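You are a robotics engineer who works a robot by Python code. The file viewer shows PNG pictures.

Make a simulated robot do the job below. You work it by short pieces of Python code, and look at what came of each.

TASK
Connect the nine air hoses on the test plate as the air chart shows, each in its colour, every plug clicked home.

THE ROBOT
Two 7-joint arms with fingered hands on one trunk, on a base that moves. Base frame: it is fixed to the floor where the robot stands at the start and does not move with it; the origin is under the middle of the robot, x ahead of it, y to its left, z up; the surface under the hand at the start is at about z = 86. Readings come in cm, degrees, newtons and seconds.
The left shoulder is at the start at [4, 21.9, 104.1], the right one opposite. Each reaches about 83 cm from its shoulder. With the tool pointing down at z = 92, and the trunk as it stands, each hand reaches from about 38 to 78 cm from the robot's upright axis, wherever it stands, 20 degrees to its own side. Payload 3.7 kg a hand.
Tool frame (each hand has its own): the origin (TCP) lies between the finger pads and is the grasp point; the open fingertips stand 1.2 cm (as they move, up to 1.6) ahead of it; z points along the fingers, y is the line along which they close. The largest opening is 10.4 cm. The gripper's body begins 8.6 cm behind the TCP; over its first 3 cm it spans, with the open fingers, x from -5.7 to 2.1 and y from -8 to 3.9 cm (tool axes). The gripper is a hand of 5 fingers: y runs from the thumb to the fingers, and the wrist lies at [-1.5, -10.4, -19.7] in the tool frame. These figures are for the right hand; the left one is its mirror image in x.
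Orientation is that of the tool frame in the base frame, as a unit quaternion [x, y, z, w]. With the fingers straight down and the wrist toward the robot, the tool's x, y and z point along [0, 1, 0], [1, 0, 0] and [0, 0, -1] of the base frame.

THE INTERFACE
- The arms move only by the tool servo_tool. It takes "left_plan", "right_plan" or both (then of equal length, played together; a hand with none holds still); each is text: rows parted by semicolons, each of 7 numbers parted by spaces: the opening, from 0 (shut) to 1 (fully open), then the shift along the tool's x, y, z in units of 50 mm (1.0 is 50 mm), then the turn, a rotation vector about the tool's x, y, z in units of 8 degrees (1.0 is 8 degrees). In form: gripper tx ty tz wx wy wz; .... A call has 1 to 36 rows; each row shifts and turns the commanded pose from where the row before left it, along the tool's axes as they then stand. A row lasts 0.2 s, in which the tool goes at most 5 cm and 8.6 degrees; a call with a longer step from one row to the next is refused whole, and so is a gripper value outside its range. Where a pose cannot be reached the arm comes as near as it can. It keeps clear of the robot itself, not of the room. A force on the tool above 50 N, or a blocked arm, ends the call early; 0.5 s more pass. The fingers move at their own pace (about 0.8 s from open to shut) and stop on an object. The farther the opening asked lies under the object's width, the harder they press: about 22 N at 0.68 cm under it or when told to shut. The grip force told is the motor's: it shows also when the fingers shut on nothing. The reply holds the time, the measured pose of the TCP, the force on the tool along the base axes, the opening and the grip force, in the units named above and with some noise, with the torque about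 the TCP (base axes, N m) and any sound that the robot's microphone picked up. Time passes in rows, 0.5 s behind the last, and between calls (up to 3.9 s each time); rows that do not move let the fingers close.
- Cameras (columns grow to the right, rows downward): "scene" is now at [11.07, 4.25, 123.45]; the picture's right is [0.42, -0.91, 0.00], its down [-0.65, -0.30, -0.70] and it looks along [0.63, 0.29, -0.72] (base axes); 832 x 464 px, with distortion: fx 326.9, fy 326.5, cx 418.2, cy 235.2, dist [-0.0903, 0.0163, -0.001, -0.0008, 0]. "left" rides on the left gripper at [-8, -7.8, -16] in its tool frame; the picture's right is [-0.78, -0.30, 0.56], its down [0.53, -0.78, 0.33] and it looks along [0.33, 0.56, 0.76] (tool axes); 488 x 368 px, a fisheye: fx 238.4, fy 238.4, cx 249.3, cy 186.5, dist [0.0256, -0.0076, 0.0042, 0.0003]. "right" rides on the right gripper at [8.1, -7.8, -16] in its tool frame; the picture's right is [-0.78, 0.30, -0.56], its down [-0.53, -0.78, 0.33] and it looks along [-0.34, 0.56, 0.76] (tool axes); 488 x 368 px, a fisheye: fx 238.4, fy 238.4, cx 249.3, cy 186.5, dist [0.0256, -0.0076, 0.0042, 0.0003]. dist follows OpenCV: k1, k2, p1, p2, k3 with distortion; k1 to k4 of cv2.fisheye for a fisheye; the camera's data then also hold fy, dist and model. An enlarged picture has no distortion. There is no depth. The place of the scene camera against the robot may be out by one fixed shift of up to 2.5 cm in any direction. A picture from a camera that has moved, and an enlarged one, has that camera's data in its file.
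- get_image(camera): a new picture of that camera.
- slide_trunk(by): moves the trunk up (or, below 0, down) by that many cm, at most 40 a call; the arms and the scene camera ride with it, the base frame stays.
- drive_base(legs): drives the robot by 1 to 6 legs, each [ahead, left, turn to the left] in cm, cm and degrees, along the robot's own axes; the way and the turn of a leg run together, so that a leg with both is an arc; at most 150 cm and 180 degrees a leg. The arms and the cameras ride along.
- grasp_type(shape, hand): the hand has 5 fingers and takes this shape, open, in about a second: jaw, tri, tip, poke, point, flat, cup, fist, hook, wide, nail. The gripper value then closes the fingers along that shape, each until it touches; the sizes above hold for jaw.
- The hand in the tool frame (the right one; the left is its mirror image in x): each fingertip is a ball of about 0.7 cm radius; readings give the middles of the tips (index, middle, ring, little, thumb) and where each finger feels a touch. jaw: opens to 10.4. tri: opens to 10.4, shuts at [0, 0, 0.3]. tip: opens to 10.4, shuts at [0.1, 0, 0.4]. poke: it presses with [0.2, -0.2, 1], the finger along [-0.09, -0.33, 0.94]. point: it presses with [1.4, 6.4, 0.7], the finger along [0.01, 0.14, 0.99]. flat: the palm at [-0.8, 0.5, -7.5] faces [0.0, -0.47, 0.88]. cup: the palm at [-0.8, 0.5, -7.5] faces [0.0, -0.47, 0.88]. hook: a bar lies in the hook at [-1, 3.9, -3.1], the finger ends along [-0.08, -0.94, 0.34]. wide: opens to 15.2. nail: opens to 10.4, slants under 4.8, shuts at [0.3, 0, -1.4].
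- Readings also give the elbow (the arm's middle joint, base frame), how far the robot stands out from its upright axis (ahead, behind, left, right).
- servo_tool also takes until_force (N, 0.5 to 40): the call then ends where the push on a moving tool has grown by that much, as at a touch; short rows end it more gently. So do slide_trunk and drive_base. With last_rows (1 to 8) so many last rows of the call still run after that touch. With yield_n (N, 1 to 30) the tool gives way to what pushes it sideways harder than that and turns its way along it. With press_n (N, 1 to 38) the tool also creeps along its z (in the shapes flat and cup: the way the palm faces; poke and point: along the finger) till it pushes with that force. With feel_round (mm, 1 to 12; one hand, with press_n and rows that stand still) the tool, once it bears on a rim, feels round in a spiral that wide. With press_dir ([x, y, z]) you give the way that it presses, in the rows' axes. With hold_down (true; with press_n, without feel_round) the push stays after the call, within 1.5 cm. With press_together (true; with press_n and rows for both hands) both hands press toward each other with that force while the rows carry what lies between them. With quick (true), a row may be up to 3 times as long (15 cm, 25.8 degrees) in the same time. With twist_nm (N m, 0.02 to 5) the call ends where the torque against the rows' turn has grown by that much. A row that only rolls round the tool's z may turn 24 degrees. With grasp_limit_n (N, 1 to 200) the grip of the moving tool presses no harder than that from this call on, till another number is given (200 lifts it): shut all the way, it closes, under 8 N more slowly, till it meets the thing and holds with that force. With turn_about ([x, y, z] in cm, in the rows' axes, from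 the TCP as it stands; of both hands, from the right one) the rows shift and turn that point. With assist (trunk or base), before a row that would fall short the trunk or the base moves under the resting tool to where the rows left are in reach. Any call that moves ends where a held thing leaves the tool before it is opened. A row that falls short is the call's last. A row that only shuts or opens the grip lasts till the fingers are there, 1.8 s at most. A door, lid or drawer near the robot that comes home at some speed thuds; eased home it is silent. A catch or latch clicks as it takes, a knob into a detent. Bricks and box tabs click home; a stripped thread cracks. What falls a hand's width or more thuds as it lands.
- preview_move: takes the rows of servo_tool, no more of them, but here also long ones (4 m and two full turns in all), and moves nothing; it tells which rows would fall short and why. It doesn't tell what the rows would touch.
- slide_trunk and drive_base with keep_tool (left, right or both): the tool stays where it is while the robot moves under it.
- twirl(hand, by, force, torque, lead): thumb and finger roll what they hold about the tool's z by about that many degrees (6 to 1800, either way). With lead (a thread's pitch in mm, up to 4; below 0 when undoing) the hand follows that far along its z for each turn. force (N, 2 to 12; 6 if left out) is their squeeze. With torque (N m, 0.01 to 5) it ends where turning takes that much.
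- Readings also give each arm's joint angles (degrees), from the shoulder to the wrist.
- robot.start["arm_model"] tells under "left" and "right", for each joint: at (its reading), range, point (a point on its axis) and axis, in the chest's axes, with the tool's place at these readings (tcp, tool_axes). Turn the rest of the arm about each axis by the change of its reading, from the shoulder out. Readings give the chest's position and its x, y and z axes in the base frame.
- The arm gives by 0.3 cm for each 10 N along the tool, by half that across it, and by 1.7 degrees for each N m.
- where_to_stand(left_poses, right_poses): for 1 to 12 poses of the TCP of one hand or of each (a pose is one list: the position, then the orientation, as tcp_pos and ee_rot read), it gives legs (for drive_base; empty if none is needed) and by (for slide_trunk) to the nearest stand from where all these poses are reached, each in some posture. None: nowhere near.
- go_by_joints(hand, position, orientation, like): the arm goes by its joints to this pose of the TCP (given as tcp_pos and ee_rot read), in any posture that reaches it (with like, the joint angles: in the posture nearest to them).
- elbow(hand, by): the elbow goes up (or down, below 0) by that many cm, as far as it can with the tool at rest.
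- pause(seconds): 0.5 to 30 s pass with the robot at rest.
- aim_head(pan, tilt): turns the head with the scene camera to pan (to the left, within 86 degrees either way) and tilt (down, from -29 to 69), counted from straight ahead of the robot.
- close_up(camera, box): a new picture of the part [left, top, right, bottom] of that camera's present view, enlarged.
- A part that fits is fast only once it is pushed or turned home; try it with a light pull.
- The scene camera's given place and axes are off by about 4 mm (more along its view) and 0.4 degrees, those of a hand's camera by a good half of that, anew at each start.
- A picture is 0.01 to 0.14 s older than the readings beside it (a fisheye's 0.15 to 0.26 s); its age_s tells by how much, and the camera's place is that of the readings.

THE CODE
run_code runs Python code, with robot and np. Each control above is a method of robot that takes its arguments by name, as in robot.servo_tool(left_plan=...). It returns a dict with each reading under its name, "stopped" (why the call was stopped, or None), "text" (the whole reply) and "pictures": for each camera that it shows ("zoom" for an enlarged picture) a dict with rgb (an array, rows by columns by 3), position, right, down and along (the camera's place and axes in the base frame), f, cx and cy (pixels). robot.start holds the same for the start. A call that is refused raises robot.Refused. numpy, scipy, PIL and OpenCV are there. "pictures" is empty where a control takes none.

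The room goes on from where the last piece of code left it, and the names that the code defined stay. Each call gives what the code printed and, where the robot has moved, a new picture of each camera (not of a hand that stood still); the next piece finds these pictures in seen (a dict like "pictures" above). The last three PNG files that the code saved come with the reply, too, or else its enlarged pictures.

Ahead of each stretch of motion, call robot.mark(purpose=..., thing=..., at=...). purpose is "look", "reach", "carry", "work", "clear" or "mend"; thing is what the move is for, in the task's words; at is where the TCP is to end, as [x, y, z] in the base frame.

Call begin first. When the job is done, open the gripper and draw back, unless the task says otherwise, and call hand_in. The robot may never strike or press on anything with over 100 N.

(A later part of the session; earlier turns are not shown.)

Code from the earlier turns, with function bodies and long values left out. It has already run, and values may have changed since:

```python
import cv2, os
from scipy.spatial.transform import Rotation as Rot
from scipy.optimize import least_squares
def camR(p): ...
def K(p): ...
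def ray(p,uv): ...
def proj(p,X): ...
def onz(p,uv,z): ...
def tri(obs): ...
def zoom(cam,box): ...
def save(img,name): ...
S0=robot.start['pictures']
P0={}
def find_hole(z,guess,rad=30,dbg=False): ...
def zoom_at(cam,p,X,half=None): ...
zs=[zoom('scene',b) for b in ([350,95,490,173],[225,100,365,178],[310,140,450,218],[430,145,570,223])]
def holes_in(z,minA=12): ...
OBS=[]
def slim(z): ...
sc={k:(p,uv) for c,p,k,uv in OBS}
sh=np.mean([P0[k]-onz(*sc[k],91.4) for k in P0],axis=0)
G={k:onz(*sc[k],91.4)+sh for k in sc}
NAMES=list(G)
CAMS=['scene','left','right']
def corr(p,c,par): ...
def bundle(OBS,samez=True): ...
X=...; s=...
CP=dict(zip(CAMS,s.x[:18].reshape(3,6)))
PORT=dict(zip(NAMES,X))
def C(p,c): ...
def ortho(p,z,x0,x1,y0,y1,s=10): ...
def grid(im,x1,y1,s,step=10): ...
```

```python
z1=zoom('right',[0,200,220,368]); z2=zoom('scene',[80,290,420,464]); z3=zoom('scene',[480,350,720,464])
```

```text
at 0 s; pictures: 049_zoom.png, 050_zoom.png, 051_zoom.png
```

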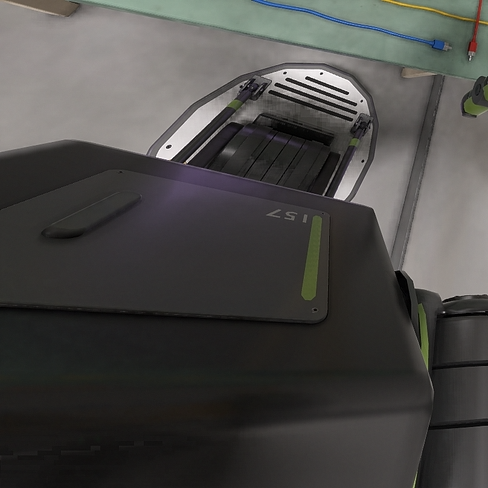

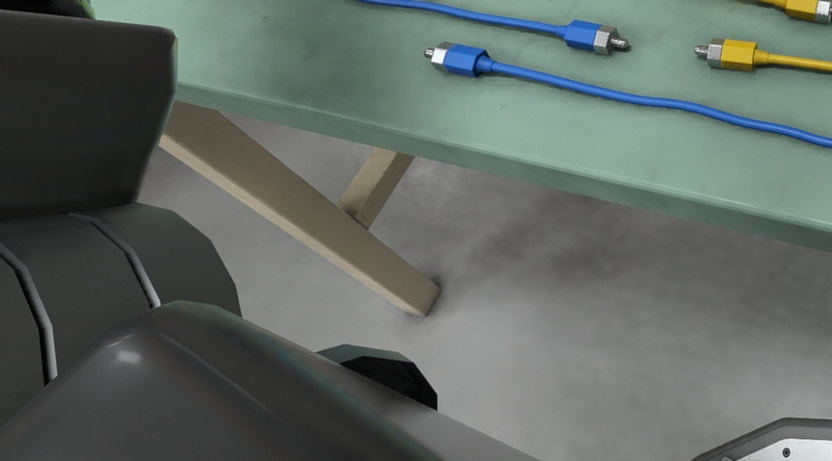

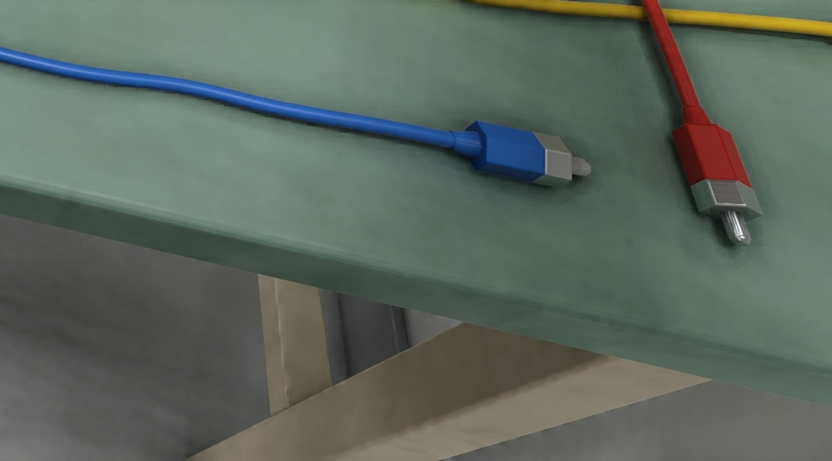

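```python
A=np.array([PORT[k][:2] for k in ('GC','GO','C3C','C3O','C2C','C2O','C1C','C1O')])
d=np.linalg.svd(A-A.mean(0))[2][0]; d*=np.sign(d[1]); TH=np.arctan2(-d[0],d[1]); print('theta',np.degrees(TH))
U=np.array([np.cos(TH),np.sin(TH),0]);V=np.array([-np.sin(TH),np.cos(TH),0]);Zu=np.array([0,0,1.])
RT=np.array([U,V,Zu]).T
def T(X): return np.array(X)@RT      # base -> table
def B(X): return np.array(X)@RT.T    # table -> base
for k in NAMES: print(k,T(PORT[k]),end='; ')
s0=C(S0['scene'],'scene'); r0=C(S0['right'],'right'); l0=C(S0['left'],'left')
print()
print('corners',T(onz(s0,[(212,110),(663,157),(137,316),(560,424),(815,445)],85.8)))
print('skirt r',T(onz(r0,[(185,275),(175,365),(196,275),(186,365)],0)))
print('skirt s',T(onz(C(z3['pictures']['zoom'] if 'pictures' in z3 else z3,'scene'),[(325,293),(335,380),(402,305),(408,350)],0)))
print('leg L',T(onz(C(z2,'scene'),[(428,315),(440,290)],0)))
print('base front',T(onz(r0,[(80,250),(25,275),(140,300)],25)))
z4=zoom('scene',[600,0,832,200]); z5=zoom('scene',[70,0,290,190]); z6=zoom('right',[200,0,488,250])
```

```text
theta 12.461863274243356
1A [75.9  20.3  91.77]; 2A [75.91 15.11 91.76]; IN [73.32 25.71 91.76]; 3A [75.9   9.92 91.77]; 4A [75.91  4.73 91.76]; 1B [71.12 20.3  91.76]; 2B [71.12 15.1  91.76]; 3B [71.11  9.91 91.76]; 4B [71.1   4.73 91.77]; OUT [72.81 41.6  91.77]; C1O [56.34 43.09 91.77]; C1C [56.33 37.49 91.77]; C2O [56.34 27.59 91.77]; C2C [56.35 22.   91.76]; C3O [56.33 12.1  91.77]; C3C [56.33  6.51 91.77]; GO [56.34 -3.37 91.76]; GC [56.34 -8.97 91.76]; 
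corners [[ 82.05  74.38  85.8 ]
 [ 82.43 -38.77  85.8 ]
 [ 24.12  42.37  85.8 ]
 [ 23.29 -10.9   85.8 ]
 [ 25.63 -37.61  85.8 ]]
skirt r [[ 29.49 -48.02   0.  ]
 [-21.64 -50.81   0.  ]
 [ 30.9  -54.38   0.  ]
 [-21.13 -57.02   0.  ]]
skirt s [[ 49.53 -46.79  -0.  ]
 [ 41.68 -46.65  -0.  ]
 [ 50.11 -54.64   0.  ]
 [ 45.98 -54.44  -0.  ]]
leg L [[28.2  67.13  0.  ]
 [31.66 67.37 -0.  ]]
base front [[ 24.92   6.19  25.  ]
 [  7.47  25.54  25.  ]
 [ 12.4  -22.63  25.  ]]
at 0 s; pictures: 052_zoom.png, 053_zoom.png, 054_zoom.png
```

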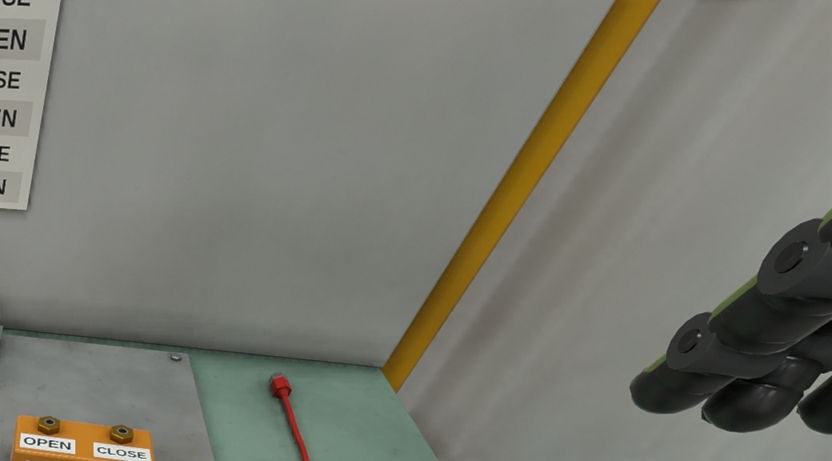

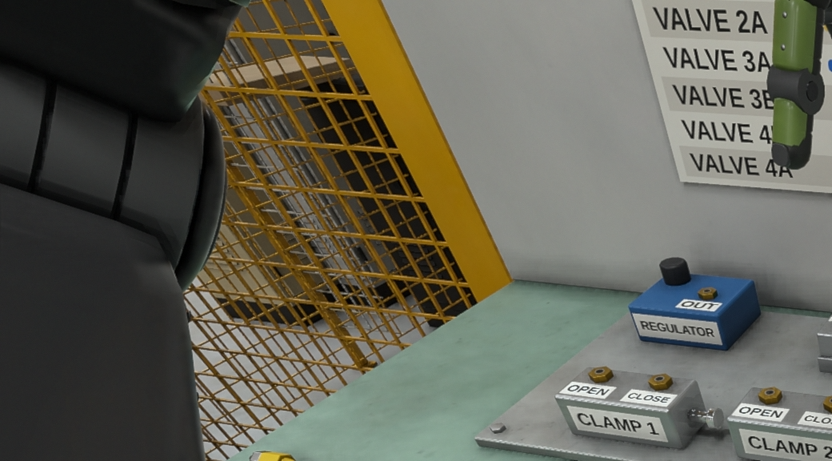

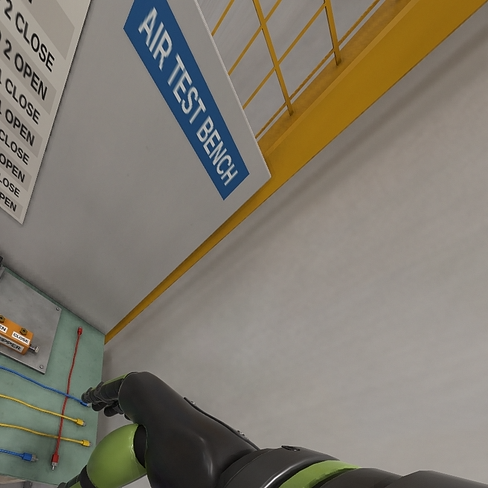

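```python
X=np.array([35.8,22.5,86.6])
za=C(zoom_at('scene',s0,X,half=60),'scene'); zb=C(zoom_at('left',l0,X,half=30),'left'); zc=C(zoom_at('right',r0,X,half=30),'right')
print(za['f'],zb['f'],zc['f'])
```

```text
2218.2 1217.6 748.0
at 0 s; pictures: 055_zoom.png, 056_zoom.png, 057_zoom.png
```

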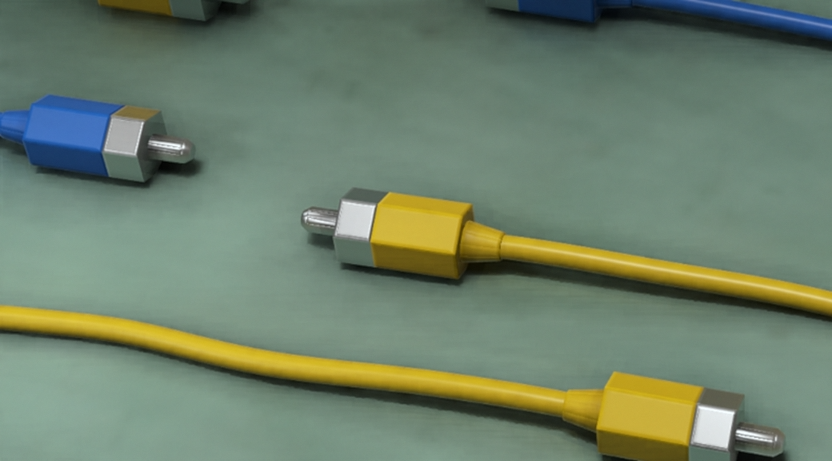

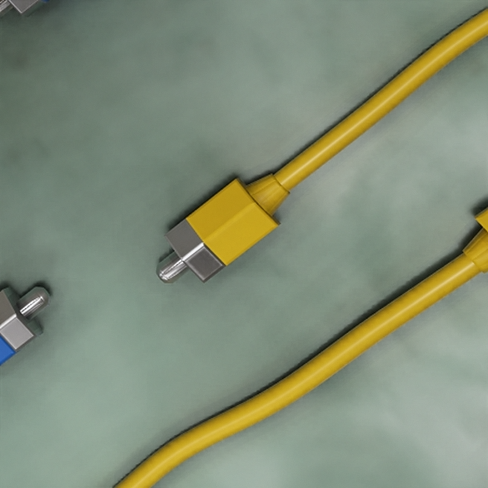

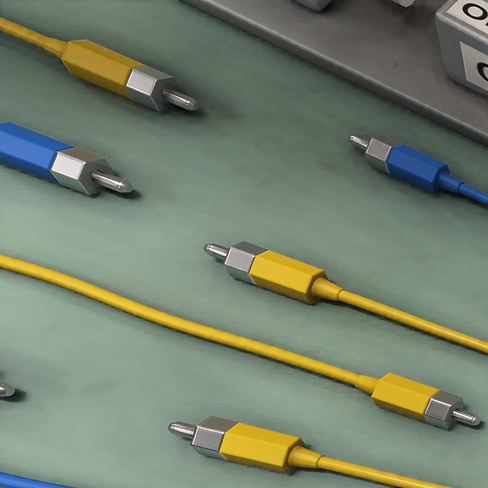

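```python
F={'tip':[(301,218),(158,277),(204,247)],'cone':[(502,246),(283,184),(340,295)],
'ridge_front':[(341,200),(181,258),(238,246)],'ridge_joint':[(376,204),(203,242),(261,252)],'ridge_rear':[(466,216),(256,200),(317,274)]}
for k,v in F.items():
    X,e=tri(list(zip((za,zb,zc),v))); print(k,T(X),np.round(e,2))
print(T(onz(zb,[(186,218),(226,264),(237,178),(279,224),(167,235),(205,282)],87.1)))
print(T(onz(zb,[(158,263),(169,280),(375,108),(385,119)],86.7)))
```

```text
tip [39.41 16.64 86.78] [0.01 0.01 0.02]
cone [39.48 12.25 86.91] [0.01 0.02 0.01]
ridge_front [39.52 15.62 87.52] [0.08 0.07 0.15]
ridge_joint [39.53 14.85 87.64] [0.1  0.08 0.17]
ridge_rear [39.58 12.99 87.64] [0.05 0.05 0.09]
[[40.13 14.89 87.1 ]
 [38.78 14.85 87.1 ]
 [40.19 13.07 87.1 ]
 [38.82 13.02 87.1 ]
 [40.07 15.62 87.1 ]
 [38.72 15.62 87.1 ]]
[[39.68 16.4  86.7 ]
 [39.22 16.45 86.7 ]
 [39.67  9.02 86.7 ]
 [39.35  9.04 86.7 ]]
at 0 s; pictures: none, as the robot has not moved
```

```python
robot.mark(purpose='reach',thing='red hose plug',at=[79,-9.5,87])
r=robot.grasp_type(shape='tip',hand='right')
print(r['text'])
```

```text
time_s: 0.9
left_tcp_pos: [43.85, 24.98, 113.66]
left_ee_rot: [0.707, 0.707, -0.002, 0.001]
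left_force: [-0.6, 0.1, -1.5]
left_ft_torque: [-0.04, 0.03, -0.02]
left_grip_width: 10.36
left_gripper_force: 0.1
left_shape: jaw
left_fingertips: [[-0.6, 5.79, 0.29], [1.04, 5.91, 0.38], [2.74, 5.96, 0.0], [4.27, 5.67, -1.96], [-0.04, -5.84, 0.22]]
left_joint angles: [119.9, 52.6, -69.5, 101.5, 88.7, -105.3, 48.0]
left_elbow: [21.76, 45.93, 114.98]
right_tcp_pos: [27.91, -9.63, 112.48]
right_ee_rot: [0.708, 0.706, 0.0, -0.001]
right_force: [0.1, -0.5, -0.2]
right_ft_torque: [0.02, 0.0, -0.01]
right_grip_width: 10.35
right_gripper_force: 0.1
right_shape: tip
right_fingertips: [[0.01, 5.77, 0.28], [-0.88, -0.47, -4.22], [-2.51, -0.68, -5.06], [-3.63, -0.91, -5.57], [-0.05, -5.92, 0.26]]
right_joint angles: [148.3, 38.3, -82.6, 122.1, -64.6, 98.0, -93.2]
right_elbow: [17.41, -40.29, 126.38]
trunk travel left (down, up): [-27.8, 19.4]
robot x, y, heading: [-0.32, 0.54, -0.1]
stands out: [51.4, 40.8, 53.5, 46.5]
chest position: [0.11, 0.02, 104.08]
chest axes: [[1.0, 0.0, -0.0005], [0.0, 1.0, -0.0006], [0.0005, 0.0006, 1.0]]
head pan, tilt: [24.9, 45.6]
at 1 s; pictures: scene
```

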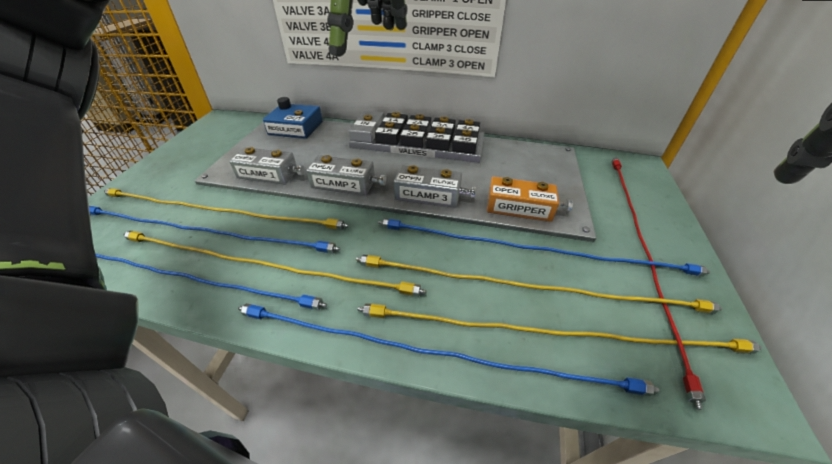

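```python
a=robot.get_image(camera='right')['pictures']['right']
save(cv2.resize(a['rgb'],None,fx=2,fy=2,interpolation=cv2.INTER_CUBIC),'a.png')
z=zoom('right',[200,130,400,330]); save(z['rgb'],'b.png')
z=zoom('scene',[692,80,832,200]); save(z['rgb'],'c.png')
```

```text
at 1 s; pictures: a.png, b.png, c.png
```

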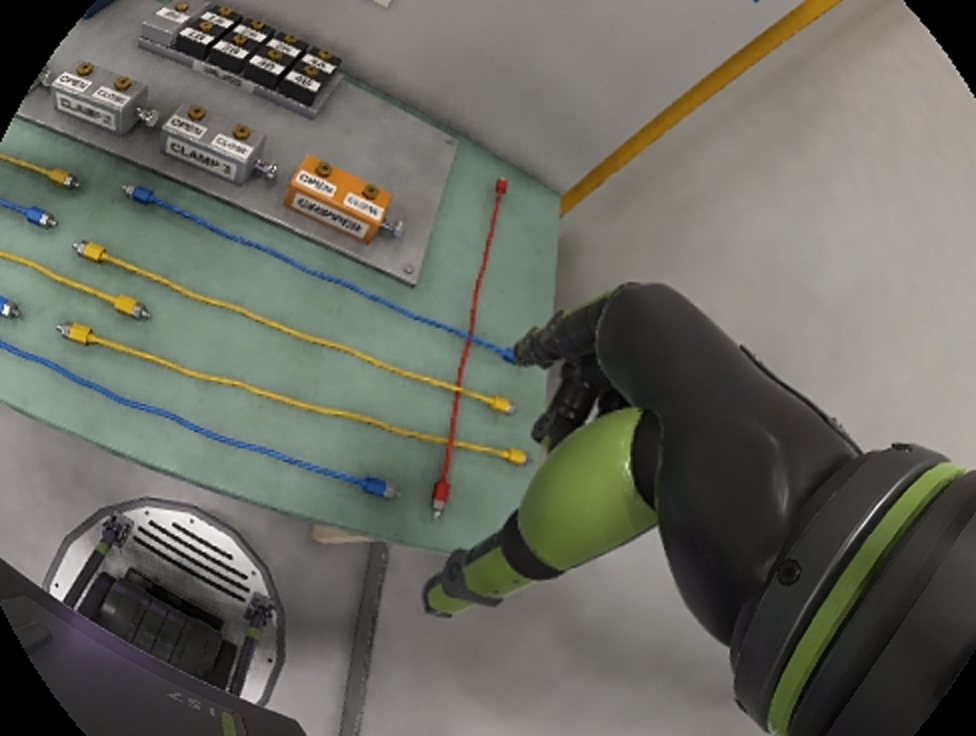

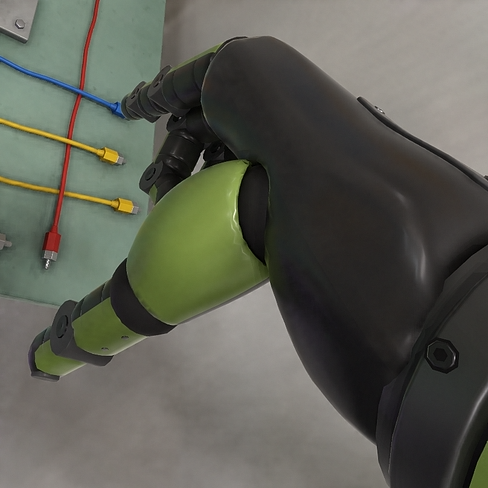

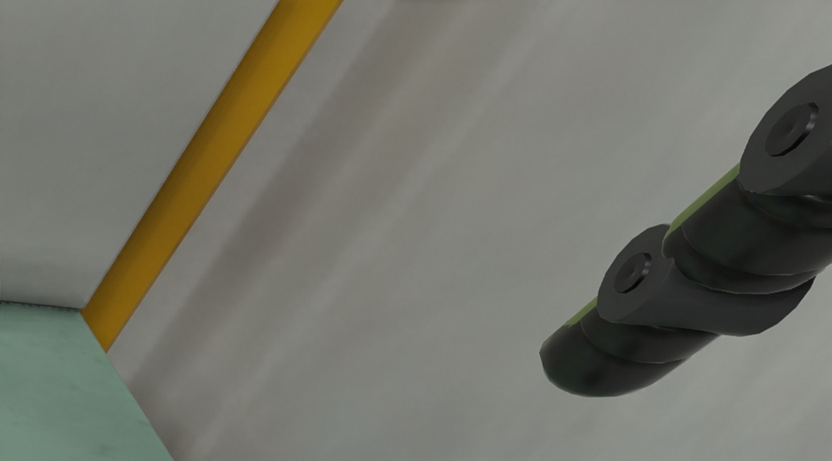

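```python
AM=robot.start['arm_model']
def rotm(ax,th):
    x,y,z=ax;c=np.cos(th);s=np.sin(th);k=1-c
    return np.array([[c+x*x*k,x*y*k-z*s,x*z*k+y*s],[y*x*k+z*s,c+y*y*k,y*z*k-x*s],[z*x*k-y*s,z*y*k+x*s,c+z*z*k]])
AMn={h:dict(at=np.array(m['at']),rng=np.array(m['range']),pt=np.array(m['point']),ax=np.array(m['axis'])/np.linalg.norm(m['axis'],axis=1)[:,None],tcp=np.array(m['tcp']),R=np.array(m['tool_axes']).T) for h,m in AM.items()}
def fk(h,q):
    m=AMn[h];R=np.eye(3);t=np.zeros(3);pts=[];axs=[]
    for i in range(7):
        pts.append(R@m['pt'][i]+t);axs.append(R@m['ax'][i])
        Ri=rotm(m['ax'][i],np.radians(q[i]-m['at'][i]));ti=m['pt'][i]-Ri@m['pt'][i]
        t=R@ti+t;R=R@Ri
    return R@m['tcp']+t,R@m['R'],np.array(pts),np.array(axs)
def ik(h,p,R,q0,it=60,w=None,margin=3):
    m=AMn[h];q=np.array(q0,float);lo=m['rng'][:,0]+margin;hi=m['rng'][:,1]-margin
    for _ in range(it):
        pp,RR,pts,axs=fk(h,q)
        e=np.r_[(p-pp)/20,Rot.from_matrix(R@RR.T).as_rotvec()]
        if np.linalg.norm(e)<1e-3: return q,True
        J=np.r_[np.cross(axs,pp-pts).T/20,axs.T]
        act=np.ones(7)
        for k in range(2):
            Ja=J*act
            dq=Ja.T@np.linalg.solve(Ja@Ja.T+0.003*np.eye(6),e)
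            bad=((q<=lo+1e-6)&(dq<0))|((q>=hi-1e-6)&(dq>0))
            if not bad.any(): break
            act[bad]=0
        n=np.abs(dq).max()
        if n>0.4: dq*=0.4/n
        q=np.clip(q+np.degrees(dq),lo,hi)
    return q,False
D=np.array([0,0,-1.])
def grasp_R(h,p,alpha=45):
    """tool axes for picking a plug whose pin points along horizontal p (pin toward the little-finger side)"""
    p=np.array(p,float);p/=np.linalg.norm(p);a=np.radians(alpha)
    dn=D-p*(D@p);dn/=np.linalg.norm(dn)
    z=p*np.cos(a)+dn*np.sin(a); x=-p*np.sin(a)+dn*np.cos(a)
    if h=='left': x=-x
    return np.array([x,np.cross(z,x),z]).T
def ins_R(h,e,alpha=45):
    e=np.array(e,float);e/=np.linalg.norm(e);a=np.radians(alpha)
    z=D*np.cos(a)+e*np.sin(a); x=-D*np.sin(a)+e*np.cos(a)
    if h=='left': x=-x
    return np.array([x,np.cross(z,x),z]).T
def hv(deg): return np.array([np.cos(np.radians(deg)),np.sin(np.radians(deg)),0])
rng=np.random.default_rng(0)
def sols(h,p,R,stand,n=14):
    """p,R in table frame; stand=(u,v,heading,chest z)"""
    Rc=rotm([0,0,1],np.radians(stand[2]));c=np.array([stand[0],stand[1],stand[3]])
    pc=Rc.T@(np.array(p)-c);Rr=Rc.T@R;out=[]
    m=AMn[h]
    for i in range(n):
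        q0=rng.uniform([-20,0,-90,20,-160,-100,-160],[130,100,90,130,160,100,160])
        q,ok=ik(h,pc,Rr,q0)
        if ok:
            pts=fk(h,q)[2]@Rc.T+c
            out.append((q,pts[3],pts[5],np.min(np.minimum(q-m['rng'][:,0],m['rng'][:,1]-q))))
    return out
for h in('left','right'):
    p,R,pts,_=fk(h,r[h+'_joint angles']);print(p+r['chest position'],r[h+'_tcp_pos'])
    print(fk(h,np.zeros(7))[2],fk(h,np.zeros(7))[:2])
st=(5,10,0,114)
for nm,h,p,R in [('red far','right',(75.1,-26.3,87),grasp_R('right',hv(0))),('R1 out','right',(47.9,-32.6,87),grasp_R('right',hv(-90))),('R1 in','left',(47.7,13.5,87),grasp_R('left',hv(90))),('GC','right',(56.3,-9,93.4),ins_R('right',hv(45))),('3A','left',(75.9,9.9,93.4),ins_R('left',hv(-45)))]:
    print(nm)
    for q,el,wr,mg in sorted(sols(h,p,R,st),key=lambda s:s[1][2]): print('  ',q.round(0),el.round(0),round(mg))
```

```text
[ 43.78  24.76 113.86] [43.85, 24.98, 113.66]
[[  3.94  15.     0.07]
 [  3.94  21.85   0.08]
 [  3.95  21.85  -9.44]
 [  5.96  21.86 -31.65]
 [  3.97  21.86 -41.01]
 [  3.99  21.88 -60.93]
 [  3.99  21.88 -66.44]] (array([  0.46,  20.38, -82.97]), array([[-0. ,  0.8, -0.6],
       [ 1. ,  0. ,  0. ],
       [ 0. , -0.6, -0.8]]))
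[ 27.78  -9.83 112.8 ] [27.91, -9.63, 112.48]
[[  3.94 -15.13   0.05]
 [  3.94 -21.98   0.04]
 [  3.95 -21.97  -9.47]
 [  5.96 -21.96 -31.68]
 [  3.97 -21.95 -41.05]
 [  3.98 -21.94 -60.96]
 [  3.98 -21.93 -66.46]] (array([  0.47, -20.42, -82.99]), array([[-0. ,  0.8, -0.6],
       [ 1. ,  0. ,  0. ],
       [ 0. , -0.6, -0.8]]))
red far
   [  63.   18.   29.   30. -144.   81.   41.] [ 36. -23. 102.] 20
   [  62.   29.  -15.   30. -101.   71.   48.] [ 35. -27. 103.] 28
   [ 63.  31. -25.  30. -92.  68.  48.] [ 34. -28. 103.] 28
   [  64.   33.  -33.   30.   96.  -66. -132.] [ 34. -28. 104.] 28
   [  68.   36.  -52.   30.  113.  -62. -133.] [ 34. -29. 105.] 28
   [  77.   10.   90.   30.  -25.  -82. -155.] [ 39. -19. 107.] 17
   [  89.   34. -140.   30. -161.  -54. -154.] [ 36. -29. 112.] 3
   [  90.   34. -143.   30.   22.   54.   25.] [ 36. -29. 112.] 4
   [  90.   16.  144.   30.  -80.  -70. -165.] [ 39. -22. 112.] 3
   [  90.   34. -144.   30.   24.   54.   25.] [ 36. -29. 112.] 3
R1 out
   [ 10.  -1.  17. 125. -24. -81. -43.] [ 16. -12.  83.] 19
   [ 16. -16.  28. 125. -28. -73. -58.] [19. -4. 85.] 7
   [  6.  24.   2. 125. -14. -90. -17.] [ 14. -25.  85.] 19
   [ 17. -18.  30. 125. 151.  72. 120.] [20. -3. 85.] 5
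   [ 18. -19.  30. 125. 151.  72. 118.] [20. -3. 86.] 4
   [ 112.   64. -143.  125.   24.  -82.   65.] [ 24. -40. 118.] 4
   [-62. 121.  28. 125.  25. -79.  70.] [ 25. -39. 120.] 4
R1 in
   [  21.  -20.  -45.   96.  -60. -110.    3.] [21. 20. 87.] 3
   [  21.  -20.  -45.   96.  -60. -110.    3.] [21. 20. 87.] 3
   [  21.  -20.  -45.   96.  -59. -111.    3.] [21. 20. 87.] 3
   [  21.  -19.  -46.   96.  -59. -111.    3.] [21. 20. 87.] 4
   [  94.   -6. -117.   96.   61. -109.   88.] [ 40.  26. 116.] 6
   [  95.   -7. -117.   96.   61. -109.   88.] [ 40.  26. 116.] 6
   [ 113.  -20. -135.   96.  -97.   86.  -85.] [ 36.  20. 124.] 3
GC
   [ 16. -12.   8. 128.  -6. -87.  46.] [20. -5. 85.] 11
   [ 18. -19.  12. 128.  -9. -86.  39.] [20. -2. 86.] 4
   [ 45.  55. -55. 128.  19. -77. 125.] [ 24. -37. 101.] 16
   [  48.   56.  -58.  128. -161.   76.  -53.] [ 24. -37. 102.] 3
   [ 52.  57. -63. 128.  19. -75. 129.] [ 24. -38. 103.] 16
   [  68.   60.  -82.  128. -160.   72.  -42.] [ 25. -38. 108.] 4
   [ 69.  60. -83. 128.  21. -72. 139.] [ 25. -39. 108.] 16
   [  91.   59. -108.  128.   21.  -67.  151.] [ 27. -38. 114.] 16
   [ 107.   54. -128.  128. -159.   64.  -18.] [ 28. -37. 119.] 5
   [ -58.  137.   32.  128. -161.   58.   -1.] [ 30. -33. 125.] 3
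3A
   [ 48. -15. -15.  67. 160.  65. -98.] [33. 23. 95.] 4
   [ 47. -17. -12.  67. -22. -64.  80.] [32. 22. 95.] 6
   [ 47. -20.  -8.  67. -25. -63.  77.] [32. 21. 95.] 3
   [ 47. -20.  -8.  67. -25. -63.  77.] [32. 21. 95.] 3
   [ 47. -20.  -8.  67. -25. -63.  77.] [32. 21. 95.] 3
   [ 47. -20.  -7.  67. -25. -63.  77.] [32. 21. 95.] 3
   [ 50.  -9. -25.  67. -13. -67.  89.] [34. 26. 95.] 14
   [ 52.  -5. -31.  67.  -9. -68.  94.] [35. 28. 96.] 18
   [ 53.  -3. -35.  67.  -6. -68.  97.] [35. 29. 96.] 20
   [  71.   10.  -72.   67. -161.   65.  -57.] [ 39.  36. 104.] 3
at 1 s; pictures: none, as the robot has not moved
```

```python
import time
Z0={h:fk(h,np.zeros(7)) for h in AMn}
for h in Z0: print(h,Z0[h][3].round(2).tolist())
def aik(h,p,R,phis):
    """closed form; p,R in chest frame. returns list of (phi,q,elbow,wrist); phi=0 elbow lowest, + outward"""
    t0,R0,pts,axs=Z0[h];S=pts[1];E0=pts[3];W0=pts[5]
    Rt=R@R0.T; W=p+Rt@(W0-t0); d=np.linalg.norm(W-S)
    a=E0-S;b=W0-E0
    qs=np.radians(np.linspace(8,150,143)); ds=np.array([np.linalg.norm(a+rotm(axs[3],x)@b) for x in qs]) if h+'ds' not in globals() else globals()[h+'ds']
    globals()[h+'ds']=ds
    if d>ds[0] or d<ds[-1]: return []
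    q4=np.interp(-d,-ds,qs);R4=rotm(axs[3],q4);w=a+R4@b;w/=np.linalg.norm(w)
    n0=a-w*(a@w);n0/=np.linalg.norm(n0);F0=np.array([w,n0,np.cross(w,n0)]).T
    u=(W-S)/d;dn=D-u*(D@u);dn/=np.linalg.norm(dn);sg=1 if h=='left' else -1
    out=[];sgn=np.array([axs[0][1],axs[1][0],axs[2][2]]).round()
    k6=int(np.argmax(np.abs(axs[5])));sw=np.array([axs[4][2],axs[5][k6],axs[6][2]]).round()
    for ph in phis:
        n=rotm(u,sg*np.radians(ph))@dn
        Rs=np.array([u,n,np.cross(u,n)]).T@F0.T
        e=Rot.from_matrix(Rs).as_euler('YXZ',degrees=True)*sgn
        Rw=(Rs@R4).T@Rt
        f=Rot.from_matrix(Rw).as_euler('ZXZ' if k6==0 else 'ZYZ',degrees=True)
        wrap=lambda x:(x+180)%360-180
        for ff in (f,np.array([wrap(f[0]+180),-f[1],wrap(f[2]+180)])):
            q=np.r_[e,np.degrees(q4),ff*sw]
            out.append((ph,q,S+Rs@a,W))
    return out
def feas(h,p,R,stand,phis=range(-20,131,10),mg=5):
    Rc=rotm([0,0,1],np.radians(stand[2]));c=np.array([stand[0],stand[1],stand[3]]);m=AMn[h];o=[]
    for ph,q,E,W in aik(h,Rc.T@(np.array(p)-c),Rc.T@R,phis):
        g=np.min(np.minimum(q-m['rng'][:,0],m['rng'][:,1]-q))
        if g>=mg: o.append((ph,q,Rc@E+c,g))
    return o
for ph,q,E,g in feas('right',(56.3,-9,93.4),ins_R('right',hv(45)),st,range(0,100,30)): print(ph,q.round(0),E.round(0),fk('right',q)[0]+[5,10,114])
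for ph,q,E,g in feas('left',(56.3,39,93.4),ins_R('left',hv(-45)),st,range(0,100,30)): print(ph,q.round(0),E.round(0),fk('left',q)[0]+[5,10,114])
```

```text
left [[0.0, -1.0, -0.0], [1.0, 0.0, 0.0], [-0.0, -0.0, 1.0], [0.0, -1.0, -0.0], [-0.0, -0.0, 1.0], [0.0, -1.0, -0.0], [-0.0, -0.0, 1.0]]
right [[0.0, -1.0, -0.0], [-1.0, -0.0, -0.0], [0.0, 0.0, -1.0], [0.0, -1.0, -0.0], [0.0, 0.0, -1.0], [0.0, -1.0, -0.0], [0.0, 0.0, -1.0]]
0 [ 15.   0.   0. 128.  -1. -88.  60.] [ 19. -12.  84.] [56.29 -9.   93.39]
30 [ 19.  26. -16. 128.   9. -86.  88.] [ 20. -25.  87.] [56.3  -9.01 93.4 ]
60 [ 34.  49. -40. 128.  17. -80. 115.] [ 22. -35.  97.] [56.3  -9.02 93.41]
90 [ 75.  60. -90. 128.  21. -71. 142.] [ 26. -39. 110.] [56.3  -9.01 93.42]
0 [ 17.   6.  19. 124.  15. -88.  48.] [20. 36. 84.] [56.31 38.97 93.42]
30 [ 11.  31.   4. 124.  24. -79.  74.] [16. 48. 88.] [56.31 38.99 93.42]
30 [  11.   31.    4.  124. -156.   79. -106.] [16. 48. 88.] [56.32 38.98 93.42]
60 [ 14.  56. -14. 124.  28. -66. 100.] [15. 58. 97.] [56.31 39.   93.42]
60 [  14.   56.  -14.  124. -152.   66.  -80.] [15. 58. 97.] [56.31 39.   93.42]
90 [ 57.  76. -70. 124.  26. -53. 128.] [ 17.  62. 110.] [56.31 39.02 93.43]
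90 [  57.   76.  -70.  124. -154.   53.  -52.] [ 17.  62. 110.] [56.31 39.01 93.43]
at 1 s; pictures: none, as the robot has not moved
```

```python
HO={'R1':((47.7,13.5),(47.9,-32.6)),'R2':((39.8,14.7),(41.3,-31.7)),'R3':((32,11.7),(35.9,-34.6)),'R4':((28.3,26.8),(28.5,-19.6)),
'L1':((45.1,68.9),(46,22.6)),'L2':((39.8,68),(40.8,21.7)),'L3':((36.1,54.5),(36.3,7.9)),'L4':((31,66),(31.4,19.7))}
PT={k:T(v) for k,v in PORT.items()}
def rs(h,p,R,st):
    o=feas(h,p,R,st)
    def f(l): return '%d..%d'%(min(l),max(l)) if l else '-'
    return 'neg '+f([x[0] for x in o if x[1][5]<0])+' pos '+f([x[0] for x in o if x[1][5]>0])
def report(st,hs,ports,al=42):
    print('stand',st)
    for k in hs:
        l,r_=HO[k]
        print('  ',k,'L:',rs('left',(*l,87),grasp_R('left',hv(90),al),st),'| R:',rs('right',(*r_,87),grasp_R('right',hv(-90),al),st))
    for h,k,e in ports: print('  ',h,k,e,rs(h,PT[k]+[0,0,1.6],ins_R(h,hv(e),al),st))
for st in [(6,6,0,122),(6,6,-15,122),(2,4,-10,116)]:
    report(st,['R1','R2','R3','R4'],[('right','3A',45),('right','3A',0),('right','4A',45),('right','GC',45),('left','GC',-45),('left','C3O',-45),('left','3A',-45),('left','3A',0)])
    print('   red',rs('right',(75.1,-26.3,87),grasp_R('right',hv(0),42),st))
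for st in [(6,38,0,122),(4,36,10,120)]:
    report(st,['L1','L2','L3','L4'],[('right','1A',45),('right','2A',45),('right','IN',45),('left','OUT',-45),('left','C1O',-45),('left','C2C',-45)])
```

```text
stand (6, 6, 0, 122)
   R1 L: neg -10..130 pos 10..130 | R: neg -20..120 pos -20..10
   R2 L: neg -20..130 pos 120..130 | R: neg -10..120 pos -10..50
   R3 L: neg -20..-20 pos - | R: neg -10..120 pos -10..70
   R4 L: neg -20..-10 pos -10..-10 | R: neg - pos -
   right 3A 45 neg 10..130 pos 10..130
   right 3A 0 neg - pos -
   right 4A 45 neg 0..130 pos 0..130
   right GC 45 neg -20..100 pos -
   left GC -45 neg 20..90 pos 20..120
   left C3O -45 neg -10..100 pos -10..130
   left 3A -45 neg -10..130 pos -10..130
   left 3A 0 neg - pos -
   red neg -20..100 pos -20..130
stand (6, 6, -15, 122)
   R1 L: neg -10..130 pos 120..130 | R: neg -20..130 pos -20..130
   R2 L: neg -20..130 pos 120..130 | R: neg -20..120 pos -20..10
   R3 L: neg 120..120 pos 120..120 | R: neg -20..120 pos -20..50
   R4 L: neg - pos - | R: neg -20..20 pos 20..20
   right 3A 45 neg - pos -
   right 3A 0 neg - pos -
   right 4A 45 neg 50..110 pos 70..110
   right GC 45 neg -10..110 pos -
   left GC -45 neg 0..130 pos 0..130
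   left C3O -45 neg -20..90 pos -20..10
   left 3A -45 neg -20..120 pos -20..130
   left 3A 0 neg -10..80 pos -10..130
   red neg - pos -
stand (2, 4, -10, 116)
   R1 L: neg -10..130 pos 120..130 | R: neg -10..130 pos -10..130
   R2 L: neg -10..130 pos 130..130 | R: neg -20..120 pos -20..120
   R3 L: neg -20..130 pos 130..130 | R: neg -20..120 pos -20..20
   R4 L: neg - pos - | R: neg - pos -
   right 3A 45 neg - pos -
   right 3A 0 neg - pos -
   right 4A 45 neg - pos -
   right GC 45 neg -10..120 pos 80..130
   left GC -45 neg 10..100 pos 10..130
   left C3O -45 neg -10..100 pos -10..120
   left 3A -45 neg -20..130 pos -20..130
   left 3A 0 neg -10..130 pos -10..130
   red neg - pos -
stand (6, 38, 0, 122)
   L1 L: neg -20..120 pos -20..120 | R: neg -20..130 pos 120..130
   L2 L: neg -20..120 pos -20..120 | R: neg -20..130 pos 120..130
   L3 L: neg -20..120 pos 120..120 | R: neg -20..40 pos -20..40
   L4 L: neg - pos - | R: neg -20..-10 pos -
   right 1A 45 neg -20..130 pos 70..130
   right 2A 45 neg -20..130 pos 60..130
   right IN 45 neg -20..120 pos 90..130
   left OUT -45 neg -10..120 pos -10..130
   left C1O -45 neg -10..100 pos -10..130
   left C2C -45 neg 20..90 pos 20..120
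stand (4, 36, 10, 120)
   L1 L: neg -20..120 pos -20..120 | R: neg -20..130 pos 120..130
   L2 L: neg -20..120 pos -20..120 | R: neg -20..130 pos 120..130
   L3 L: neg -20..130 pos 120..130 | R: neg - pos -
   L4 L: neg -20..30 pos -20..-10 | R: neg -20..120 pos 120..120
   right 1A 45 neg -20..130 pos 70..130
   right 2A 45 neg -20..130 pos 60..130
   right IN 45 neg -20..120 pos 90..130
   left OUT -45 neg 10..130 pos 80..130
   left C1O -45 neg -10..110 pos -10..130
   left C2C -45 neg 40..100 pos 90..100
at 1 s; pictures: none, as the robot has not moved
```

```python
JOB={'R1':('3A','GC'),'R2':('4A','C3O'),'R3':('3B','GO'),'R4':('4B','C3C'),'L1':('2A','C1O'),'L2':('1A','C2C'),'L3':('1B','C2O'),'L4':('2B','C1C')}
PH=list(range(10,101,15))
def nf(h,p,R,st):
    o=[x for x in feas(h,p,R,st,PH,mg=6) if x[1][5]<0 and x[2][1]>-39 and (x[2][2]>97 or x[2][0]<17)]
    return len(o)
import itertools
t0=time.time();TAB={}
for u,v,hd,cz in itertools.product((-6,-2,2,6),(0,6,12,18,24,30,36,42),(-15,0,15),(112,122)):
    st=(u,v,hd,cz)
    for k,(a,b) in JOB.items():
        if (k[0]=='R' and v>18) or (k[0]=='L' and v<24): continue
        l,r_=HO[k]
        n1=nf('left',(*l,87),grasp_R('left',hv(90),45),st)
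        if not n1: continue
        n2=nf('right',(*r_,87),grasp_R('right',hv(-90),45),st)
        if not n2: continue
        m=[nf('right',PT[a]+[0,0,1.6],ins_R('right',hv(40)),st),nf('left',PT[b]+[0,0,1.6],ins_R('left',hv(-40)),st),nf('left',PT[a]+[0,0,1.6],ins_R('left',hv(-40)),st),nf('right',PT[b]+[0,0,1.6],ins_R('right',hv(40)),st)]
        TAB[k,st]=(n1,n2,*m)
print(time.time()-t0)
for k in JOB:
    c=[(min(x[0],x[1],max(min(x[2:4]),min(x[4:6]))),sum(x),s,x) for (kk,s),x in TAB.items() if kk==k]
    c.sort(reverse=True);print(k,len(c))
    for x in c[:7]: print('    ',x[2],x[3])
```

```text
5.6785500049591064
R1 30
     (2, 0, 15, 122) (6, 3, 7, 5, 5, 2)
     (-2, 6, 0, 122) (3, 5, 0, 5, 7, 7)
     (-2, 0, 0, 122) (4, 3, 0, 5, 7, 7)
     (-2, 0, 15, 122) (7, 3, 7, 3, 0, 4)
     (-6, 12, -15, 122) (2, 7, 0, 6, 7, 7)
     (-6, 6, -15, 122) (2, 7, 0, 6, 7, 7)
     (-6, 0, -15, 122) (2, 7, 0, 4, 7, 7)
R2 17
     (-6, 6, 15, 122) (6, 4, 7, 7, 0, 4)
     (-6, 0, 15, 122) (7, 3, 7, 7, 0, 5)
     (-2, 6, 15, 122) (3, 4, 7, 7, 0, 4)
     (-2, 0, 15, 122) (3, 3, 7, 7, 0, 4)
     (-6, 0, 15, 112) (2, 2, 7, 6, 0, 4)
     (2, 0, 0, 122) (1, 3, 6, 5, 7, 5)
     (-2, 0, 0, 122) (1, 3, 0, 7, 7, 6)
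R3 3
     (-2, 0, 15, 122) (1, 3, 7, 6, 6, 3)
     (-6, 0, 15, 122) (1, 3, 7, 5, 0, 6)
     (-6, 6, 15, 122) (1, 4, 7, 0, 0, 6)
R4 6
     (-6, 6, 15, 122) (2, 2, 7, 6, 0, 4)
     (-6, 6, 0, 122) (1, 2, 7, 7, 5, 7)
     (-2, 6, 0, 122) (1, 2, 7, 6, 7, 5)
     (-6, 0, 0, 122) (2, 1, 0, 7, 7, 7)
     (-6, 0, 15, 122) (4, 1, 7, 7, 0, 4)
     (-6, 6, -15, 122) (1, 3, 0, 5, 7, 6)
L1 44
     (-2, 42, 0, 122) (7, 4, 7, 6, 0, 4)
     (-6, 42, 15, 122) (7, 4, 7, 6, 0, 4)
     (2, 36, -15, 122) (7, 5, 7, 3, 0, 6)
     (2, 42, -15, 122) (3, 6, 7, 3, 0, 6)
     (-2, 30, 0, 122) (7, 2, 7, 7, 0, 6)
     (6, 36, -15, 122) (7, 2, 7, 3, 5, 4)
     (-6, 30, 15, 122) (7, 2, 7, 7, 0, 5)
L2 31
     (2, 36, -15, 122) (6, 3, 7, 3, 7, 7)
     (-2, 30, -15, 122) (7, 3, 0, 4, 7, 7)
     (2, 42, -15, 122) (2, 3, 7, 5, 0, 7)
     (2, 30, -15, 122) (7, 1, 4, 3, 7, 7)
     (-2, 36, 0, 122) (7, 1, 7, 6, 0, 7)
     (2, 36, 0, 122) (7, 1, 7, 5, 0, 6)
     (-2, 30, 0, 122) (7, 1, 7, 5, 0, 6)
L3 28
     (-6, 24, -15, 122) (7, 4, 0, 6, 7, 5)
     (-6, 30, 0, 122) (4, 3, 7, 7, 0, 6)
     (-2, 36, 15, 122) (3, 3, 6, 3, 0, 4)
     (-2, 30, -15, 122) (2, 4, 6, 4, 7, 7)
     (-6, 36, 0, 122) (2, 7, 7, 7, 0, 7)
     (2, 30, -15, 122) (2, 2, 7, 3, 7, 6)
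     (-6, 30, 15, 122) (7, 2, 7, 6, 0, 5)
L4 10
     (-6, 42, 0, 122) (2, 2, 7, 7, 0, 7)
     (-6, 36, 0, 122) (5, 1, 7, 7, 0, 7)
     (-6, 42, 15, 122) (4, 1, 7, 5, 0, 6)
     (-2, 42, 0, 122) (1, 1, 7, 4, 0, 6)
     (-2, 42, 15, 122) (2, 1, 6, 6, 0, 3)
     (2, 42, 0, 122) (1, 1, 7, 4, 0, 3)
     (-6, 24, -15, 122) (7, 1, 0, 6, 7, 0)
at 1 s; pictures: none, as the robot has not moved
```

```python
def report2(st):
    print('stand',st)
    for k in ('L1','L2','L3','L4'):
        l,r_=HO[k];a,b=JOB[k]
        print('  ',k,'out',rs('left',(*l,87),grasp_R('left',hv(90),42),st),'|',a,rs('left',PT[a]+[0,0,1.6],ins_R('left',hv(-65),42),st),'| in',rs('left',(max(r_[0],40),r_[1],87),grasp_R('left',hv(-90),-60+180) if 0 else gR('left',hv(-90),-60),st),rs('left',(40,r_[1],87),gR('left',hv(180),-60),st),'|',b,rs('left',PT[b]+[0,0,1.6],iR('left',hv(-15),-60),st))
    for k in ('R1','R2','R3','R4'):
        l,r_=HO[k];a,b=JOB[k]
        print('  ',k,'out',rs('right',(*r_,87),grasp_R('right',hv(-90),42),st),'|',a,rs('right',PT[a]+[0,0,1.6],ins_R('right',hv(65),42),st),'| in',rs('right',(max(l[0],40),l[1],87),gR('right',hv(90),-60),st),rs('right',(40,l[1],87),gR('right',hv(180),-60),st),'|',b,rs('right',PT[b]+[0,0,1.6],iR('right',hv(15),-60),st))
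def flip(R): return R@np.diag([-1,-1,1.])
def gR(h,p,al): # al>0: pin toward little finger; al<0: pin toward index side
    return grasp_R(h,p,al) if al>0 else flip(grasp_R(h,p,-al))
def iR(h,e,al): return ins_R(h,e,al) if al>0 else flip(ins_R(h,e,-al))
for st in [(2,18,0,120),(-2,20,0,120),(4,16,0,114)]: report2(st)
```

```text
stand (2, 18, 0, 120)
   L1 out neg -20..120 pos - | 2A neg -10..130 pos 40..130 | in neg -20..120 pos 20..90 neg 30..120 pos 30..130 | C1O neg -20..120 pos -20..120
   L2 out neg -20..110 pos - | 1A neg -20..130 pos 30..130 | in neg -20..120 pos - neg 30..120 pos 30..130 | C2C neg -20..130 pos -20..130
   L3 out neg -10..120 pos -10..50 | 1B neg -10..130 pos 40..130 | in neg -20..120 pos - neg 0..110 pos 0..130 | C2O neg -20..120 pos -20..120
   L4 out neg -10..110 pos - | 2B neg -10..130 pos 50..130 | in neg -20..120 pos - neg 20..120 pos 20..130 | C1C neg -20..120 pos -20..120
   R1 out neg -20..120 pos - | 3A neg -20..130 pos 20..130 | in neg -20..120 pos 20..100 neg 30..120 pos 30..130 | GC neg -20..100 pos -20..120
   R2 out neg -20..110 pos - | 4A neg -20..130 pos 10..130 | in neg -20..120 pos - neg 30..120 pos 30..130 | C3O neg -20..130 pos -20..130
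   R3 out neg -20..110 pos - | 3B neg -20..130 pos 30..130 | in neg -20..120 pos 40..40 neg 30..120 pos 30..130 | GO neg -20..120 pos -20..120
   R4 out neg - pos - | 4B neg -20..130 pos 20..130 | in neg -20..120 pos - neg 0..110 pos 0..130 | C3C neg -20..120 pos -20..120
stand (-2, 20, 0, 120)
   L1 out neg -20..120 pos -20..0 | 2A neg - pos - | in neg -10..130 pos 20..100 neg 20..120 pos 20..130 | C1O neg -20..90 pos -20..120
   L2 out neg -20..120 pos - | 1A neg - pos - | in neg -20..130 pos 50..70 neg 20..120 pos 20..130 | C2C neg -20..130 pos -20..130
   L3 out neg -20..120 pos -20..120 | 1B neg -10..130 pos 40..130 | in neg -10..130 pos 90..130 neg 10..110 pos 10..130 | C2O neg -20..130 pos -20..130
   L4 out neg -10..110 pos - | 2B neg 0..130 pos 50..130 | in neg -20..130 pos - neg 20..110 pos 20..130 | C1C neg -20..120 pos -20..120
   R1 out neg -20..120 pos -20..-20 | 3A neg -20..130 pos 10..130 | in neg -20..130 pos 10..110 neg 30..120 pos 30..130 | GC neg -20..90 pos -20..120
   R2 out neg -20..120 pos - | 4A neg -20..130 pos 0..130 | in neg -20..120 pos 30..80 neg 30..120 pos 30..130 | C3O neg -20..130 pos -20..130
   R3 out neg -20..110 pos - | 3B neg -20..130 pos 20..130 | in neg -20..120 pos 10..90 neg 30..120 pos 30..130 | GO neg -20..90 pos -20..120
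   R4 out neg - pos - | 4B neg -20..130 pos 10..130 | in neg -10..130 pos - neg 0..110 pos 0..130 | C3C neg -20..120 pos -20..120
stand (4, 16, 0, 114)
   L1 out neg -20..100 pos - | 2A neg -10..130 pos 40..130 | in neg -10..120 pos 10..110 neg 40..120 pos 40..130 | C1O neg -10..100 pos -10..110
   L2 out neg -20..100 pos - | 1A neg -20..130 pos 30..130 | in neg -20..120 pos 20..90 neg 30..120 pos 30..130 | C2C neg -20..120 pos -20..120
   L3 out neg - pos - | 1B neg -10..130 pos 40..130 | in neg -10..130 pos 80..130 neg 20..110 pos 20..130 | C2O neg -20..120 pos -20..120
   L4 out neg - pos - | 2B neg -10..130 pos 50..130 | in neg - pos - neg 30..120 pos 30..130 | C1C neg -10..100 pos -10..110
   R1 out neg -20..110 pos -20..-20 | 3A neg -20..130 pos 30..130 | in neg -10..130 pos 30..120 neg 30..120 pos 30..130 | GC neg -10..100 pos -10..110
   R2 out neg -20..100 pos - | 4A neg -20..130 pos 20..130 | in neg -20..130 pos 60..90 neg 30..120 pos 30..130 | C3O neg -10..130 pos -10..130
   R3 out neg -20..90 pos - | 3B neg -10..130 pos 30..130 | in neg - pos - neg 30..120 pos 30..130 | GO neg -20..100 pos -20..110
   R4 out neg - pos - | 4B neg -20..130 pos 20..130 | in neg -10..130 pos 80..130 neg 10..110 pos 10..130 | C3C neg -20..120 pos -20..120
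at 1 s; pictures: none, as the robot has not moved
```

```python
robot.mark(purpose='reach',thing='yellow hose, outer plug',at=B([45.1,68.9,87]).round(1).tolist())
r=robot.slide_trunk(by=16); print(r['stopped'],r['chest position'])
r=robot.drive_base(legs=[[0.3,17.6,12.56]]); print(r['stopped'],r['robot x, y, heading'])
r=robot.grasp_type(shape='tip',hand='left')
r=robot.aim_head(pan=10,tilt=50); print(r['text'])
print(T(r['chest position']))
```

```text
None [0.07, 0.07, 119.89]
None [-1.72, 17.58, 13.3]
time_s: 7.9
left_tcp_pos: [35.28, 52.16, 129.59]
left_ee_rot: [0.621, 0.784, -0.002, 0.001]
left_force: [0.0, 0.2, -0.2]
left_ft_torque: [-0.01, -0.02, 0.0]
left_grip_width: 9.78
left_gripper_force: 0.0
left_shape: tip
left_fingertips: [[0.04, 5.84, 0.13], [0.91, -0.32, -4.56], [2.49, -0.64, -5.48], [3.7, -0.96, -6.16], [-0.01, -5.94, 0.15]]
left_joint angles: [120.0, 52.5, -69.5, 101.2, 88.8, -105.4, 47.9]
left_elbow: [8.67, 67.2, 131.12]
right_tcp_pos: [27.48, 14.66, 128.59]
right_ee_rot: [0.622, 0.783, -0.002, -0.001]
right_force: [0.7, 0.6, -0.1]
right_ft_torque: [-0.01, 0.0, 0.01]
right_grip_width: 10.39
right_gripper_force: 0.0
right_shape: tip
right_fingertips: [[-0.03, 5.79, 0.19], [-0.91, -0.36, -4.66], [-2.4, -0.7, -5.51], [-3.67, -0.8, -6.13], [-0.03, -6.05, 0.2]]
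right_joint angles: [148.4, 38.3, -82.7, 122.0, -64.5, 98.0, -93.4]
right_elbow: [24.25, -17.22, 142.29]
trunk travel left (down, up): [-43.7, 3.5]
robot x, y, heading: [-1.72, 17.56, 13.3]
stands out: [50.6, 31.7, 53.4, 46.5]
chest position: [-1.69, 17.88, 119.88]
chest axes: [[0.9736, 0.2282, -0.0013], [-0.2282, 0.9736, -0.0006], [0.0012, 0.0009, 1.0]]
head pan, tilt: [10.1, 50.0]
[  2.21  17.82 119.88]
at 8 s; pictures: scene, right, left
```

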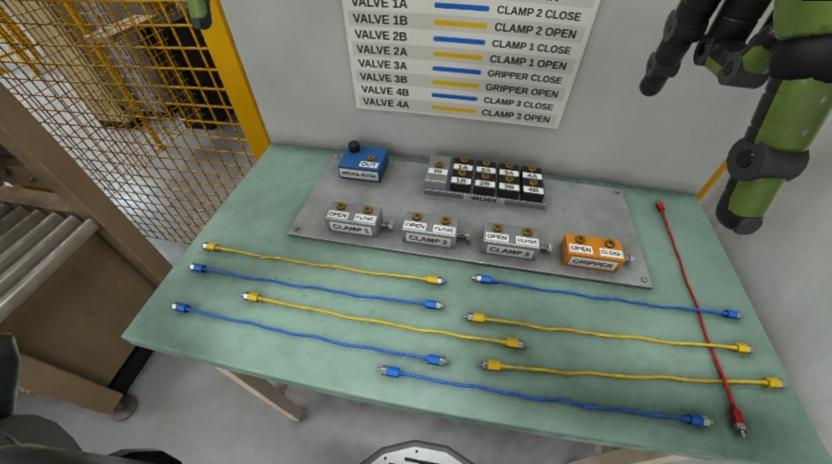

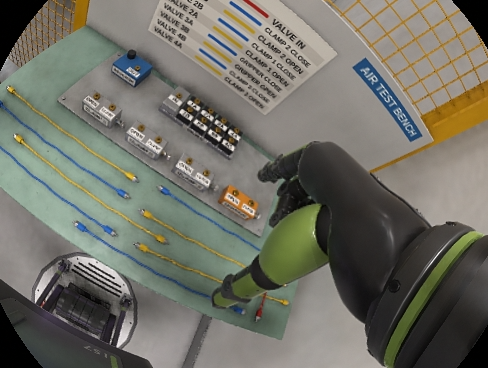

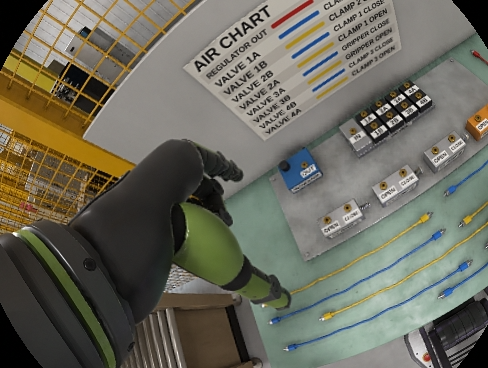

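```python
def obs_ports(cam,names=None,tol=0.9,half=None):
    p=robot.get_image(camera=cam)['pictures'][cam]; out=[]
    for k in (names or NAMES):
        X=PORT[k]; pc=C(p,cam); uv=proj(pc,X); H,W=p['rgb'].shape[:2]
        if not(15<uv[0]<W-15 and 10<uv[1]<H-10): continue
        z=zoom_at(cam,pc,X,half=half or (69 if cam=='scene' else 30))
        zc=C(z,cam); g=proj(zc,X); dist=np.linalg.norm(X-zc['position'])
        hs=[h for h in holes_in(z) if h[2]>30 and np.linalg.norm(np.cross(ray(zc,h[:2]),X-zc['position']))<tol]
        if len(hs)==1: out.append((cam,slim(z),k,hs[0][:2]))
    return out
OBS2=sum([obs_ports(c,tol=1.3) for c in CAMS],[])
for c,p,k,uv in OBS2: print(c,k,T(onz(C(p,c),uv,PORT[k][2])-PORT[k])[:2],end='; ')
zc_=zoom('scene',[340,0,610,135]); save(zc_['rgb'],'a.png')
```

```text
scene 1A [0.06 0.05]; scene 2A [0.06 0.05]; scene IN [0.05 0.05]; scene 3A [0.05 0.05]; scene 4A [0.05 0.05]; scene 1B [0.04 0.05]; scene 2B [0.04 0.05]; scene 3B [0.04 0.05]; scene 4B [0.03 0.05]; scene OUT [0.06 0.04]; scene C1O [0.06 0.04]; scene C1C [0.06 0.04]; scene C2O [0.05 0.04]; scene C2C [0.03 0.04]; scene C3O [0.06 0.05]; scene C3C [0.04 0.05]; scene GO [0.04 0.04]; scene GC [0.05 0.04]; left 1A [-0.02  0.06]; left 2A [-0.01  0.05]; left IN [-0.02  0.03]; left 3A [0.   0.06]; left 4A [0.01 0.06]; left 1B [-0.02  0.04]; left 2B [-0.01  0.05]; left 3B [-0.    0.05]; left 4B [0.02 0.05]; left OUT [-0.04  0.02]; left C1O [-0.03  0.02]; left C1C [-0.03  0.01]; left C2O [0.   0.02]; left C2C [-0.01  0.01]; left C3O [0.01 0.02]; right 1A [0.21 0.23]; right 2A [0.19 0.19]; right IN [0.19 0.22]; right 3A [0.19 0.2 ]; right 4A [0.18 0.19]; right 1B [0.17 0.2 ]; right 2B [0.18 0.23]; right 3B [0.18 0.2 ]; right 4B [0.17 0.21]; right OUT [0.19 0.22]; right C1O [0.16 0.22];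 right C1C [0.17 0.23]; right C2O [0.16 0.23]; right C2C [0.15 0.21]; right C3O [0.15 0.22]; right C3C [0.16 0.21]; right GO [0.15 0.21]; right GC [0.16 0.22];
at 35 s; pictures: a.png
```

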